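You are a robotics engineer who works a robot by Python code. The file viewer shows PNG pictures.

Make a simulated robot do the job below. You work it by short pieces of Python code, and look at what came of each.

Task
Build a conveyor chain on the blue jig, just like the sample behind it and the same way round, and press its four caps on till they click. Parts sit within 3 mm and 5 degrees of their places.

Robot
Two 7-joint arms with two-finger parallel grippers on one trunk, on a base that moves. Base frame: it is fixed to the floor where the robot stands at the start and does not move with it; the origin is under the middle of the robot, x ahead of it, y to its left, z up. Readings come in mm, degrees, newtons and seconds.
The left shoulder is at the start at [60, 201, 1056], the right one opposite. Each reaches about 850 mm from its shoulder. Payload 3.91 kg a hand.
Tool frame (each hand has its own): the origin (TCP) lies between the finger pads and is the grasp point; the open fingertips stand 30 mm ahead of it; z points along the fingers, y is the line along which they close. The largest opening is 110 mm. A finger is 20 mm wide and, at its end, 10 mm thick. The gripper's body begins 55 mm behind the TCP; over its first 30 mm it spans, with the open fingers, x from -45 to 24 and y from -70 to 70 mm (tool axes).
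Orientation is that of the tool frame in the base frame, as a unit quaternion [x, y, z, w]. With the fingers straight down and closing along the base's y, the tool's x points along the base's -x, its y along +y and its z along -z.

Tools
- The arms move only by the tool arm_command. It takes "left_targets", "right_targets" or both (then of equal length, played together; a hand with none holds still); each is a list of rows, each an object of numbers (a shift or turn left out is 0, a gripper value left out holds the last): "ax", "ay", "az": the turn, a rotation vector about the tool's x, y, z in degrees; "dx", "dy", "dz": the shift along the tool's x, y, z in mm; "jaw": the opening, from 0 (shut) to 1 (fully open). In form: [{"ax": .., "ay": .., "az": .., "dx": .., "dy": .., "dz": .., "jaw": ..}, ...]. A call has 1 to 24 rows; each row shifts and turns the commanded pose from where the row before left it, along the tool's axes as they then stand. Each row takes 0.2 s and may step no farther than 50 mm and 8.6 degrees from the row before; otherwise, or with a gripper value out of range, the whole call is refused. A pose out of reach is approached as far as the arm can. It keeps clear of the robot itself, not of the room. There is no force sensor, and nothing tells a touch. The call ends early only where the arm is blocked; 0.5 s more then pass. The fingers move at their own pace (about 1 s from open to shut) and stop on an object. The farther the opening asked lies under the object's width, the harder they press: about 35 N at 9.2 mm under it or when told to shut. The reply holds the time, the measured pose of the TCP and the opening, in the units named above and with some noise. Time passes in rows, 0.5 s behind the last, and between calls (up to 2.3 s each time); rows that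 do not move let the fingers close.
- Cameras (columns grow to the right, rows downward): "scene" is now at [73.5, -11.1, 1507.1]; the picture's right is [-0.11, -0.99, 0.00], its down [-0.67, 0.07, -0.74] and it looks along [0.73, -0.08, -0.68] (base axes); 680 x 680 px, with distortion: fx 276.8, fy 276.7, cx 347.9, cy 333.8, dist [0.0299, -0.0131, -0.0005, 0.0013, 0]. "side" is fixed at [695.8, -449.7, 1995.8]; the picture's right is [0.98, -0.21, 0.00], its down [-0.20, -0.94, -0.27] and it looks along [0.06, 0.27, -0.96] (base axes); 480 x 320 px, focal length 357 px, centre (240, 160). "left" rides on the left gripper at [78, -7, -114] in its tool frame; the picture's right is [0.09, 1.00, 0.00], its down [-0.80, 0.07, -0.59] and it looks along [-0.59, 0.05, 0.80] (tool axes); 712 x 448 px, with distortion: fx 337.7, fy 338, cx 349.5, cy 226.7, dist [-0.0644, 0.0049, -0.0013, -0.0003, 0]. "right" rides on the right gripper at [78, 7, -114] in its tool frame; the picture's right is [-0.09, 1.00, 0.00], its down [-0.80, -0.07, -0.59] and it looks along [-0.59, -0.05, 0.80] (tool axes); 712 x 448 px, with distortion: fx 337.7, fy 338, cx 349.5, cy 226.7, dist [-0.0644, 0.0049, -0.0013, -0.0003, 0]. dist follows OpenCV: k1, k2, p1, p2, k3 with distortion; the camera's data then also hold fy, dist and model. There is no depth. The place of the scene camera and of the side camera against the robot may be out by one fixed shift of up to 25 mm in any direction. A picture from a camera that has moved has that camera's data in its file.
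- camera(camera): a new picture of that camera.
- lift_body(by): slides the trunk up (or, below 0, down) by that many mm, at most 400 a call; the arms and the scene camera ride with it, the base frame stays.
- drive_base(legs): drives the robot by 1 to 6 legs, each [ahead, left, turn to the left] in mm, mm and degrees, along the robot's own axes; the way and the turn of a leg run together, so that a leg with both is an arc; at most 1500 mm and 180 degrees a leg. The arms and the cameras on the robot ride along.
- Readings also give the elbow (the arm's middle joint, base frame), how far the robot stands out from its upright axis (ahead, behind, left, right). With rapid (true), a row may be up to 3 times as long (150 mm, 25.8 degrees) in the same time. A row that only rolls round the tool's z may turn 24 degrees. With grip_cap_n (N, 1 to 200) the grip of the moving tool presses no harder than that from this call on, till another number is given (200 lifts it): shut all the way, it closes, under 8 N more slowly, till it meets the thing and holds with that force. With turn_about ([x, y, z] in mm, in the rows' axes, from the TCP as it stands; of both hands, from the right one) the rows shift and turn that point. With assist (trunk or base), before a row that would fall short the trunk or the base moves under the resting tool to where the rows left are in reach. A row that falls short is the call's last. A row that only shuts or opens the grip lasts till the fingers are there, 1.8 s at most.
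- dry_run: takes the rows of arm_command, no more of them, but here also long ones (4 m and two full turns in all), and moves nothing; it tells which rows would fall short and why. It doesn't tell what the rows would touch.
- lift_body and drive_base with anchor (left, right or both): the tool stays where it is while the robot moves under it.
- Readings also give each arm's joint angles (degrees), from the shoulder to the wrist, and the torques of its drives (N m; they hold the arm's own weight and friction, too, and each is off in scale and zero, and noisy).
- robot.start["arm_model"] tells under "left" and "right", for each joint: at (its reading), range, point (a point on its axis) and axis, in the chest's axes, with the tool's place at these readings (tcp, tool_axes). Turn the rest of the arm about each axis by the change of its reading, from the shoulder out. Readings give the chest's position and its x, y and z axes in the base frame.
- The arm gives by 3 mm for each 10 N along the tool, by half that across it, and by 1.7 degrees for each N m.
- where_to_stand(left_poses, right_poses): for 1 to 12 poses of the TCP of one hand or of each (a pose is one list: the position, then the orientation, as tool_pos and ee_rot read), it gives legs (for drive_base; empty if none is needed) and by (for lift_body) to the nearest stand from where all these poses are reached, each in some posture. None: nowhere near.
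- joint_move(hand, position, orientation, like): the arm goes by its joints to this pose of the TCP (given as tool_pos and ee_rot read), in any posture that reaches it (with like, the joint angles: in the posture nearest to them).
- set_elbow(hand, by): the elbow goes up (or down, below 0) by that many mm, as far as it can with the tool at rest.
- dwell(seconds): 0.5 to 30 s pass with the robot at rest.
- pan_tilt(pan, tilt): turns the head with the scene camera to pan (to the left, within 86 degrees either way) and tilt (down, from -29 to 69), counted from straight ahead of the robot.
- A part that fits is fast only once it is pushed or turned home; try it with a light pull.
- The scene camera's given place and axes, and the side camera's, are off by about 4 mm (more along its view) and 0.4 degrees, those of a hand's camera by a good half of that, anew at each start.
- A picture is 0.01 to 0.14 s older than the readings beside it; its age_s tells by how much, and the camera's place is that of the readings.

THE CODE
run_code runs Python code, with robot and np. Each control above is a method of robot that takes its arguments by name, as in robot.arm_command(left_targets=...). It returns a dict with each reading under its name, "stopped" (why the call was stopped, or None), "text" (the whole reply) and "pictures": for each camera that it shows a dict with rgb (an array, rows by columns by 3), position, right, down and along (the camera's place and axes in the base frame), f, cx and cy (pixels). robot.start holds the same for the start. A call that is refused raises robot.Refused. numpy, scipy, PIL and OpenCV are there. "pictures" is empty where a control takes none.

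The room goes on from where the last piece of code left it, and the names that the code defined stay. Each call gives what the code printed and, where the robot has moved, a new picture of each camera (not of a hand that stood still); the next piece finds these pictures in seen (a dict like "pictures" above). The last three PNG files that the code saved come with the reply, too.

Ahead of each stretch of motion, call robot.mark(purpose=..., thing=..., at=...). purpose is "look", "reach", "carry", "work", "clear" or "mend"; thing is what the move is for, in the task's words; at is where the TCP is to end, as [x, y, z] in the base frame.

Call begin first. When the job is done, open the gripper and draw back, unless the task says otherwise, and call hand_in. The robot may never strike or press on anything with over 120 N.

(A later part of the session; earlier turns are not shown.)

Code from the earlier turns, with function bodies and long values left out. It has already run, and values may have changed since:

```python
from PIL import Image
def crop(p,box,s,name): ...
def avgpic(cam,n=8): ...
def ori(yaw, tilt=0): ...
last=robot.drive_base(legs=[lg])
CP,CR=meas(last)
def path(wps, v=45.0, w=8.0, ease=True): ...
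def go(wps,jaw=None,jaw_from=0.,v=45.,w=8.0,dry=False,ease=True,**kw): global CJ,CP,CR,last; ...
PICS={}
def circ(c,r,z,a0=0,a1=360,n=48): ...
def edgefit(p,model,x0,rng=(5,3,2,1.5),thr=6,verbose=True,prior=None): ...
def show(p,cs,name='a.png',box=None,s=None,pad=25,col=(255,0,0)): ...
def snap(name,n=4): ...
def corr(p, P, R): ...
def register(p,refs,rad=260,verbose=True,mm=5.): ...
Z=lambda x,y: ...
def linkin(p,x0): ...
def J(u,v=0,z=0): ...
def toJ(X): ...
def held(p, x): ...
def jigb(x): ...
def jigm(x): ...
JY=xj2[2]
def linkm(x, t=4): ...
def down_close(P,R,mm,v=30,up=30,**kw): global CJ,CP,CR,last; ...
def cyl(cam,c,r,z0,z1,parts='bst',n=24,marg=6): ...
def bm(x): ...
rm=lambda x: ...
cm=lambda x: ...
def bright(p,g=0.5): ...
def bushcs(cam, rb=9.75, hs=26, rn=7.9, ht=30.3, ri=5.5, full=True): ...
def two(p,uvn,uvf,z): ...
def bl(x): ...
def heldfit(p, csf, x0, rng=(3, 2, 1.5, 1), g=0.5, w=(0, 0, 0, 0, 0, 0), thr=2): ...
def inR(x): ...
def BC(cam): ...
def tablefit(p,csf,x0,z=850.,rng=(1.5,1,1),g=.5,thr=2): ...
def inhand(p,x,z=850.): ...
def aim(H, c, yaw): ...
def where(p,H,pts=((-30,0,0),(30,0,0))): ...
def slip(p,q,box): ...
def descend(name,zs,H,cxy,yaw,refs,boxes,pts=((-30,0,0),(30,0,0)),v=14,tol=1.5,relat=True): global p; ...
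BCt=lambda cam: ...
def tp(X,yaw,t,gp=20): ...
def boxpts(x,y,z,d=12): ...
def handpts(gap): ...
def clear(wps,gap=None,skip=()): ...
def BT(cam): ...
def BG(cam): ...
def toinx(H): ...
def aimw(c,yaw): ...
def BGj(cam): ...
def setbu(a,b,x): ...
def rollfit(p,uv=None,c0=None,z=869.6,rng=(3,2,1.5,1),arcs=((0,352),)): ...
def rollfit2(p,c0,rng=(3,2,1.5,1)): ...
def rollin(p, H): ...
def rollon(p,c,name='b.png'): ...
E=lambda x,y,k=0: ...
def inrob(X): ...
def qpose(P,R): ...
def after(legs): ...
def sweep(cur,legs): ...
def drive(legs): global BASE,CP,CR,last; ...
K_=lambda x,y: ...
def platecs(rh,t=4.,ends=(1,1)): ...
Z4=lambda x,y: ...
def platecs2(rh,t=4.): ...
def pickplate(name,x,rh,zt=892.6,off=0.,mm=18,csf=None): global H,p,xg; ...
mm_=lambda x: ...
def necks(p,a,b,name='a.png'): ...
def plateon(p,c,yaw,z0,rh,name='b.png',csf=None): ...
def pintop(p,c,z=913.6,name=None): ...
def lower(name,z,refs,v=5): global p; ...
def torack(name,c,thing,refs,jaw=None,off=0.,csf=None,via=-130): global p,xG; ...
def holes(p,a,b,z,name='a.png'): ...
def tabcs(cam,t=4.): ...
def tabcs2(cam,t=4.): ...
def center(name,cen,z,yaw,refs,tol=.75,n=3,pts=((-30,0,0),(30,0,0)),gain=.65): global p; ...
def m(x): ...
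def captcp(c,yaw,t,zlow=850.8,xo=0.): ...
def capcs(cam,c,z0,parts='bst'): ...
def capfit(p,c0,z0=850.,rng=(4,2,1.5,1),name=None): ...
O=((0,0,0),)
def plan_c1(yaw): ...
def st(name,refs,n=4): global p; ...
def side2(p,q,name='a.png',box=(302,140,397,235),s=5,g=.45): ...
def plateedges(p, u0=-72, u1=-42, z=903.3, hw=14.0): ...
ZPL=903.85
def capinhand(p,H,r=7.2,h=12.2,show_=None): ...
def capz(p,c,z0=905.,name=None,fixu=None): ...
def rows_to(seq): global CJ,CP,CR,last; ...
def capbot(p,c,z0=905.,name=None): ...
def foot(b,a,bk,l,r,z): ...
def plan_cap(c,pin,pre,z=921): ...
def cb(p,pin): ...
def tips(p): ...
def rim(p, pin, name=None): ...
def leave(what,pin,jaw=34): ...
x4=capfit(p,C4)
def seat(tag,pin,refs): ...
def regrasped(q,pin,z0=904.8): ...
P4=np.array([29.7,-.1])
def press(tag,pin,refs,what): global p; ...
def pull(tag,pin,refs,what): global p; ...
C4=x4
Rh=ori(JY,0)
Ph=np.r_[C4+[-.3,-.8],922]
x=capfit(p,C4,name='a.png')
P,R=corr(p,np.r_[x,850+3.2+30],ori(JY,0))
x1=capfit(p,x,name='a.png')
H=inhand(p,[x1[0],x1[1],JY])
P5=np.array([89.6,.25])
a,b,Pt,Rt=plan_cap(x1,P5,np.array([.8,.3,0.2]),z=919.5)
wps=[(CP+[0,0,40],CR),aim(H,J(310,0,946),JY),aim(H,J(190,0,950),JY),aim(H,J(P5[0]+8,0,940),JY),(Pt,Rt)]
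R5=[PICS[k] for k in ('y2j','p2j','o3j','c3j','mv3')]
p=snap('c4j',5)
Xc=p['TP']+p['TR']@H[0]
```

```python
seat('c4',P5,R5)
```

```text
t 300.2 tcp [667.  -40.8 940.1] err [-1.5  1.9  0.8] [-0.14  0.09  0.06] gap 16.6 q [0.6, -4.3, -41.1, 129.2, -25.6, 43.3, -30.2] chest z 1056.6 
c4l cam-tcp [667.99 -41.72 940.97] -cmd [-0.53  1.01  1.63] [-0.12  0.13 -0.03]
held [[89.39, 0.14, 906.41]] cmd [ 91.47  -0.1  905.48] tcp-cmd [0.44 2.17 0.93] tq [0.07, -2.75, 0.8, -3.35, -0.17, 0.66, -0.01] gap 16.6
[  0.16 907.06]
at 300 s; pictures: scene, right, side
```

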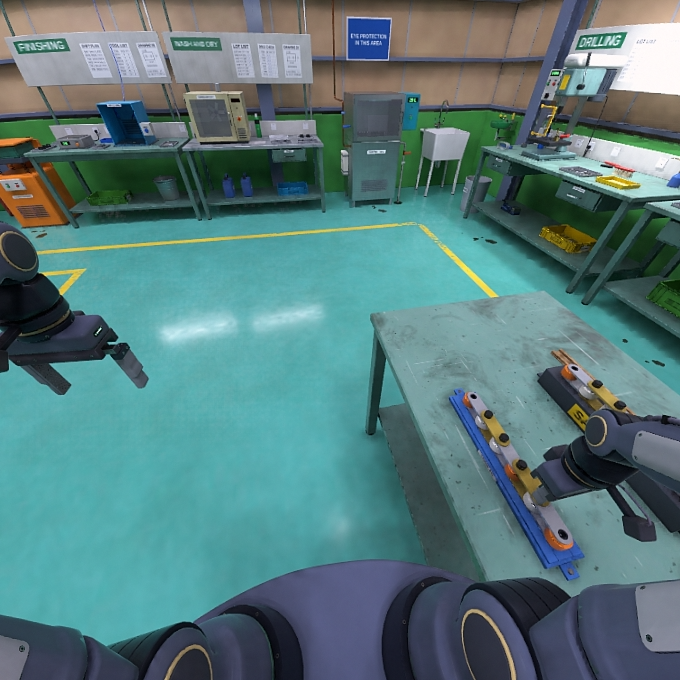

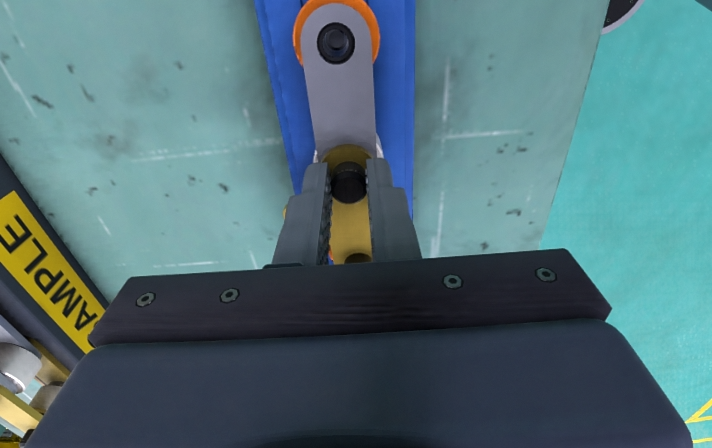

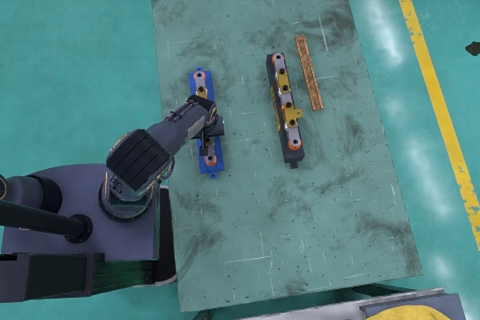

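```python
press('c4',P5,R5,'fourth cap')
if tips(p)[2]<917.5:
    pull('c4',P5,R5,'fourth cap');print(rim(PICS['c4p0'],P5),rim(p,P5))
```

```text
t 302.5 tcp [667.1 -41.6 953. ] err [-1.6  0.6  1.9] [-0.22  0.17  0.06] gap 0.0 q [0.2, -6.6, -39.6, 128.5, -26.8, 46.6, -28.6] chest z 1056.6 
c4y cam-tcp [667.34 -42.14 952.14] -cmd [-1.37  0.01  1.07] [-0.23  0.01 -0.02]
tips [ 90.65  -0.14 921.51] cap [ -0.04 907.73] [-0.72, -2.83, 1.39, -4.59, -0.03, 0.03, 0.02]
t 304.2 tcp [668.2 -41.6 947.3] err [-0.5  0.6 18.7] [ 0.09 -0.33 -0.02] gap 0.0 q [0.6, -5.0, -40.7, 128.6, -25.7, 44.4, -30.1] chest z 1056.5 
c4z cam-tcp [668.51 -41.96 947.62] -cmd [-0.2   0.2  19.01] [ 0.16 -0.19 -0.01]
tips [ 91.15  -0.01 917.04] cap [  0.47 905.46] [0.65, 8.56, -1.31, 3.79, -0.06, -1.91, -0.01]
t 306.6 tcp [666.5 -42.7 939.6] err [-2.2 -0.5  2.8] [-0.23  0.01  0.14] gap 16.6 q [1.0, -4.0, -41.0, 129.5, -25.6, 42.8, -30.2] chest z 1055.3 
c4p0 cam-tcp [667.24 -42.84 939.04] -cmd [-1.47 -0.69  2.24] [-0.23  0.01 -0.03]
tips [ 91.46  -0.18 908.33] 16.6 [-0.71, -3.53, 1.47, -4.09, -0.01, 0.06, 0.01]
t 307.0 tcp [666.5 -42.4 940. ] err [-2.2 -0.2 -0. ] [-0.31  0.09  0.06] gap 16.5 q [0.9, -4.0, -40.8, 129.4, -25.6, 43.2, -30.0] chest z 1055.1 
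c4p1 cam-tcp [666.78 -41.76 938.96] -cmd [-1.93  0.39 -1.05] [-0.34  0.18 -0.02]
tips [ 91.3   -0.16 908.67] rise [-0.16  0.02  0.34] [-1.5, -5.84, 2.12, -6.03, -0.06, -0.02, 0.03]
[-0.194 -0.017 14.794  0.007] [-0.184 -0.017 14.822 -0.007]
at 307 s; pictures: scene, side, a.png
```

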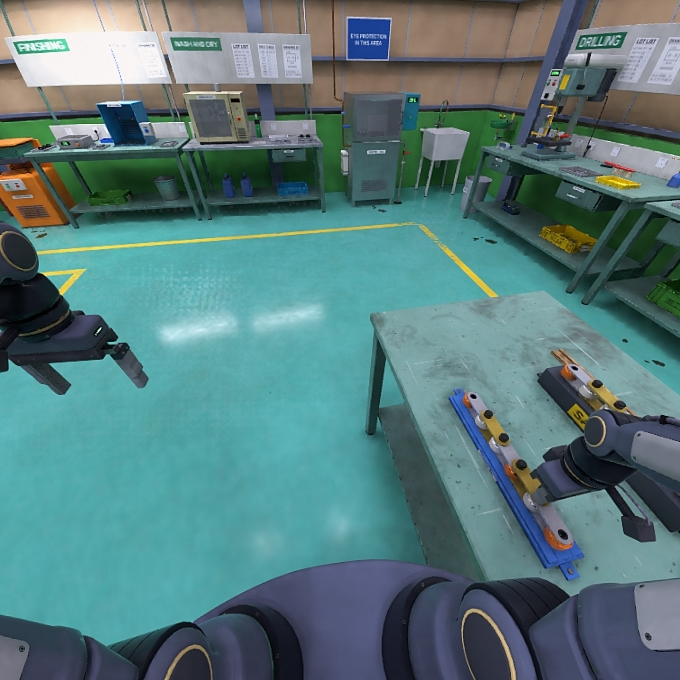

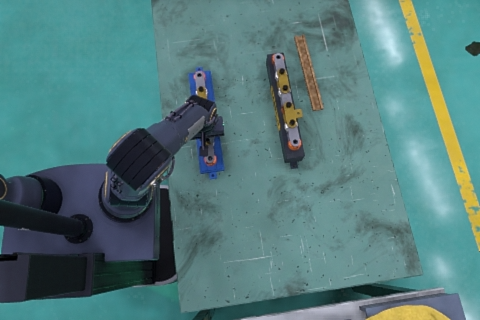

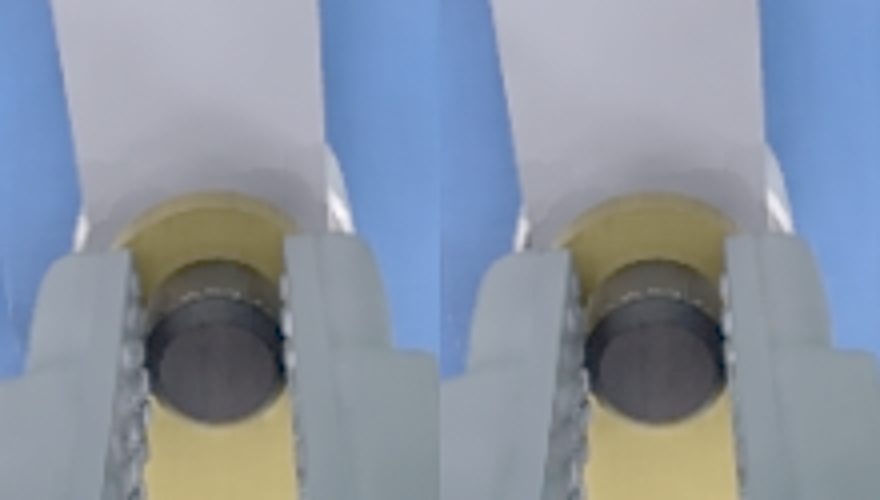

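```python
Pe=J(200,40,1075)
robot.mark(purpose='clear',thing='finished chain',at=[float(a) for a in Pe])
c=CP+[0,0,-3.2];rows_to([(c,CR,None),(c,CR,40)])
wps=[(CP+[0,0,45],CR),(Pe,CR)];go(wps,dry=True);go(wps,jaw=90,jaw_from=1.)
p=snap('fin',8);register(p,R5+[PICS['c2j']])
sc=avgpic('scene',10);crop(sc,(430,330,680,600),3.6,'a.png')
sd=avgpic('side',10);crop(sd,(170,40,330,190),5.5,'b.png')
Image.fromarray(bright(p,.8)['rgb']).resize((1068,672),Image.BICUBIC).save('c.png')
```

```text
t 308.1 tcp [666.6 -42.2 939.6] err [-2.1 -0.   2.8] [-0.31  0.09  0.06] gap 39.4 q [0.9, -3.8, -40.9, 129.3, -25.5, 43.0, -30.2] chest z 1055.3 
6 rows every row is in reach
t 309.7 tcp [ 701.4 -152.6 1075.9] err [-0.5 -0.   0.9] [-0.06  0.    0.14] gap 90.5 q [3.2, -34.9, -34.2, 115.8, -35.2, 82.8, -38.6] chest z 1055.2 
fin cam-tcp [ 701.42 -151.32 1076.51] -cmd [-0.48  1.24  1.51] [ 0.03 -0.07  0.03]
reg n 135 med 0.11 px tcp [ 702.73 -150.99 1075.51] -cmd [0.83 1.57 0.51] [ 0.01 -0.04  0.08]
at 310 s; pictures: scene, right, side, a.png, b.png, c.png
```

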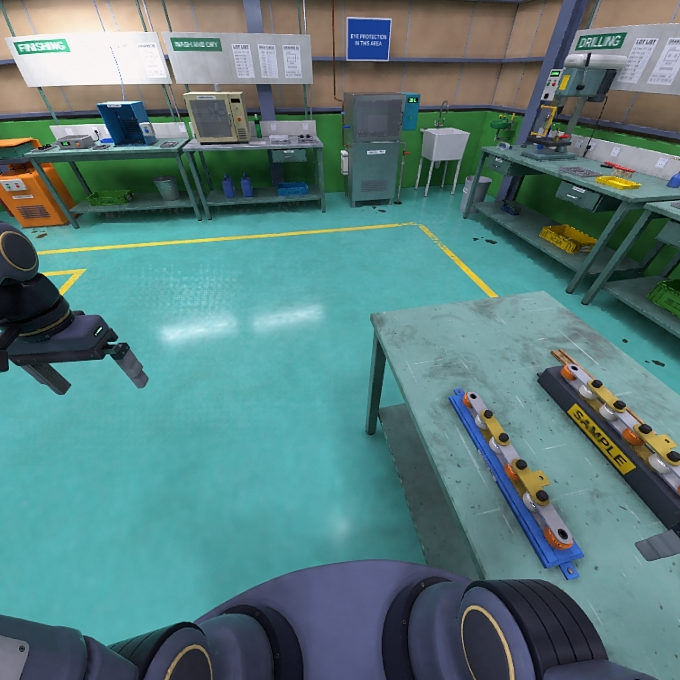

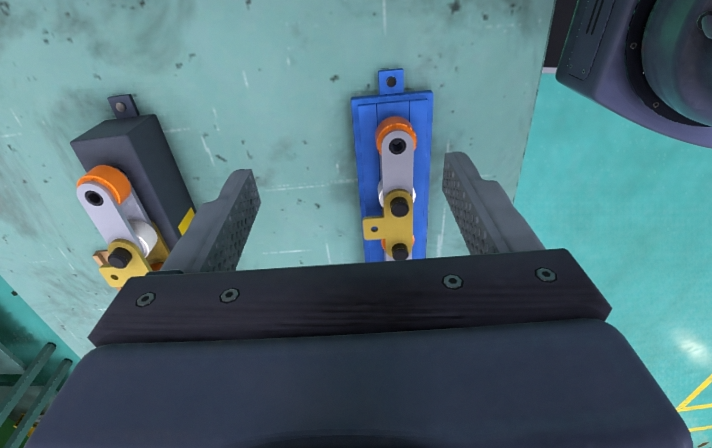

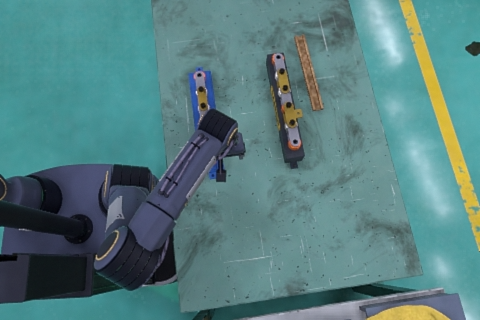

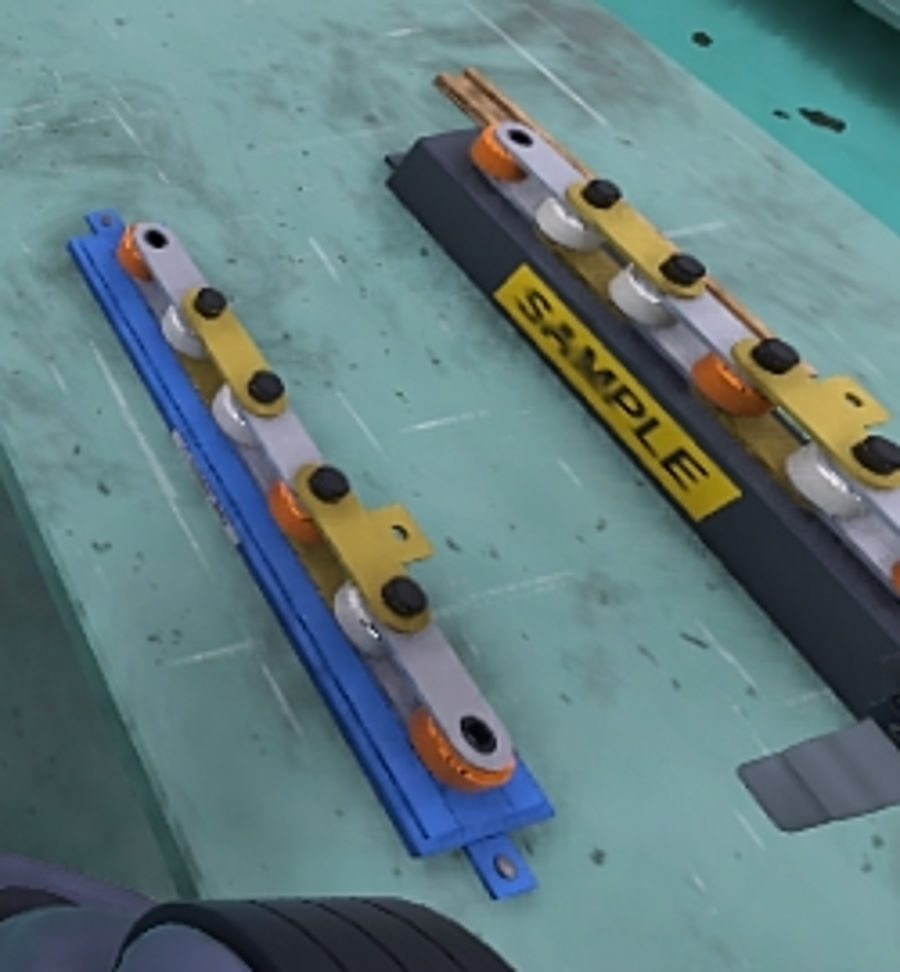

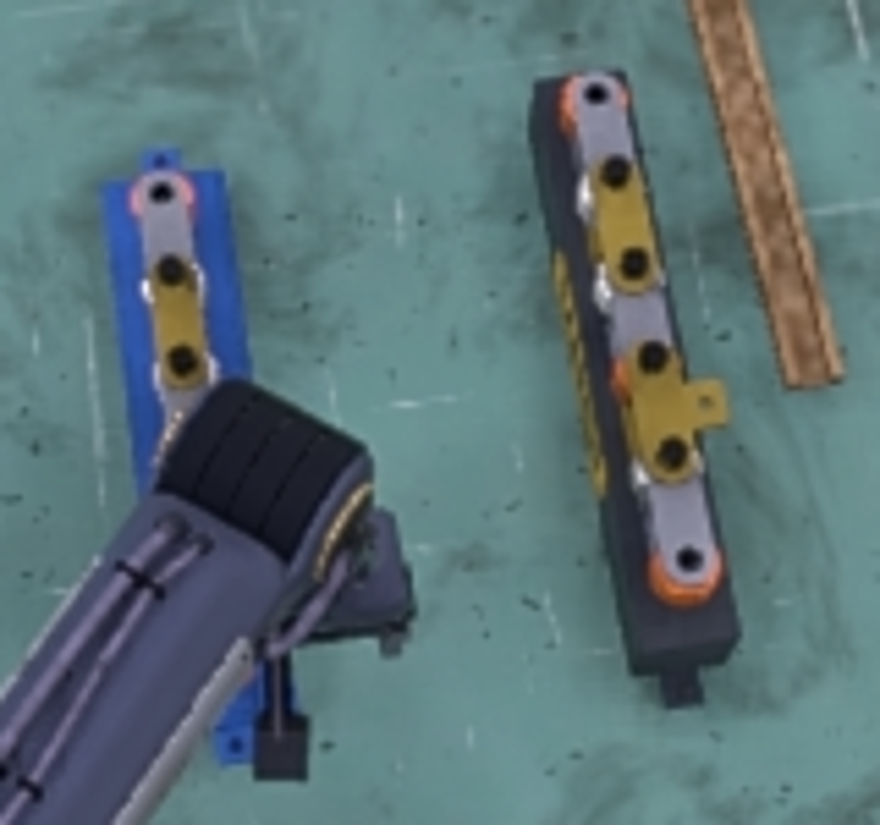

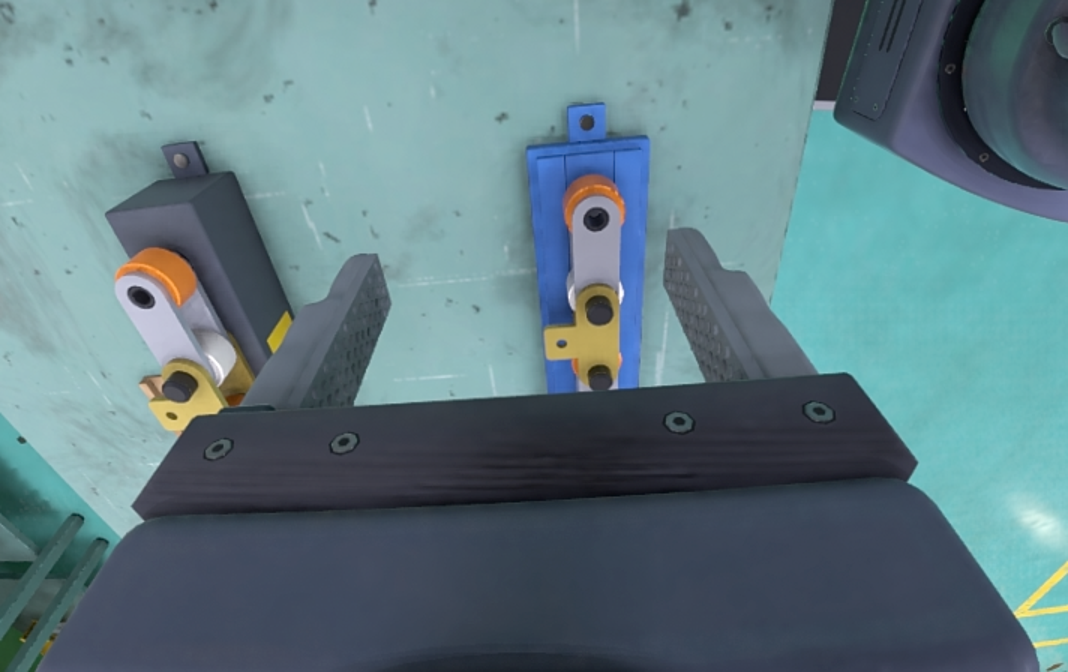

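```python
def hole(q,u,name):
    b=bright(q,.8);m=lambda x:[circ(J(x[0],x[1],0)[:2],x[2],899.5,0,352,36)]
    xx=edgefit(b,m,[u,0,7.5],rng=(4,2,1.5),thr=4,verbose=False);return xx.round(2)
print('end 6',hole(p,149.3,'a'),'end 1',hole(PICS['c1q'],-149.3,'b'))
for pin in (P4,P5): print('cap',toJ([*capfit(bright(p,.7),J(*pin,0)[:2],z0=904.8,rng=(2,1.5,1)),0])[:2].round(2))
show(bright(p,.8),[circ(J(u,0,0)[:2],7.1,917,0,352,24) for u in(29.85,89.55)]+[circ(J(149.25,0,0)[:2],15,899.5,0,352,40)],'a.png',pad=30,s=5)
```

```text
end 6 [149.1   -0.03   7.91] end 1 [-148.72   -0.18    7.95]
fit [671.84  20.44] n 72/72 med|e| 0.28 px
cap [29.14 -0.5 ]
fit [668.73 -39.46] n 72/72 med|e| 0.17 px
cap [89.12  0.03]
at 310 s; pictures: a.png
```

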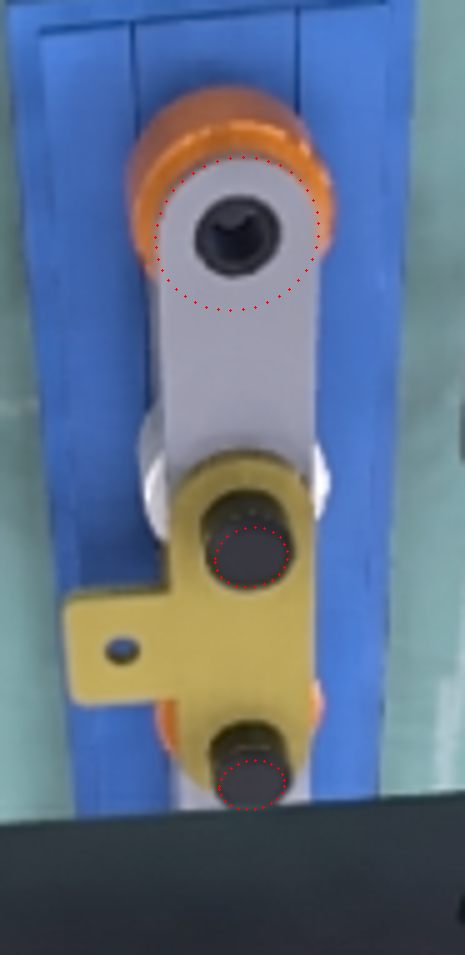

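Request:
hand_in()

```text
Handed in.
```

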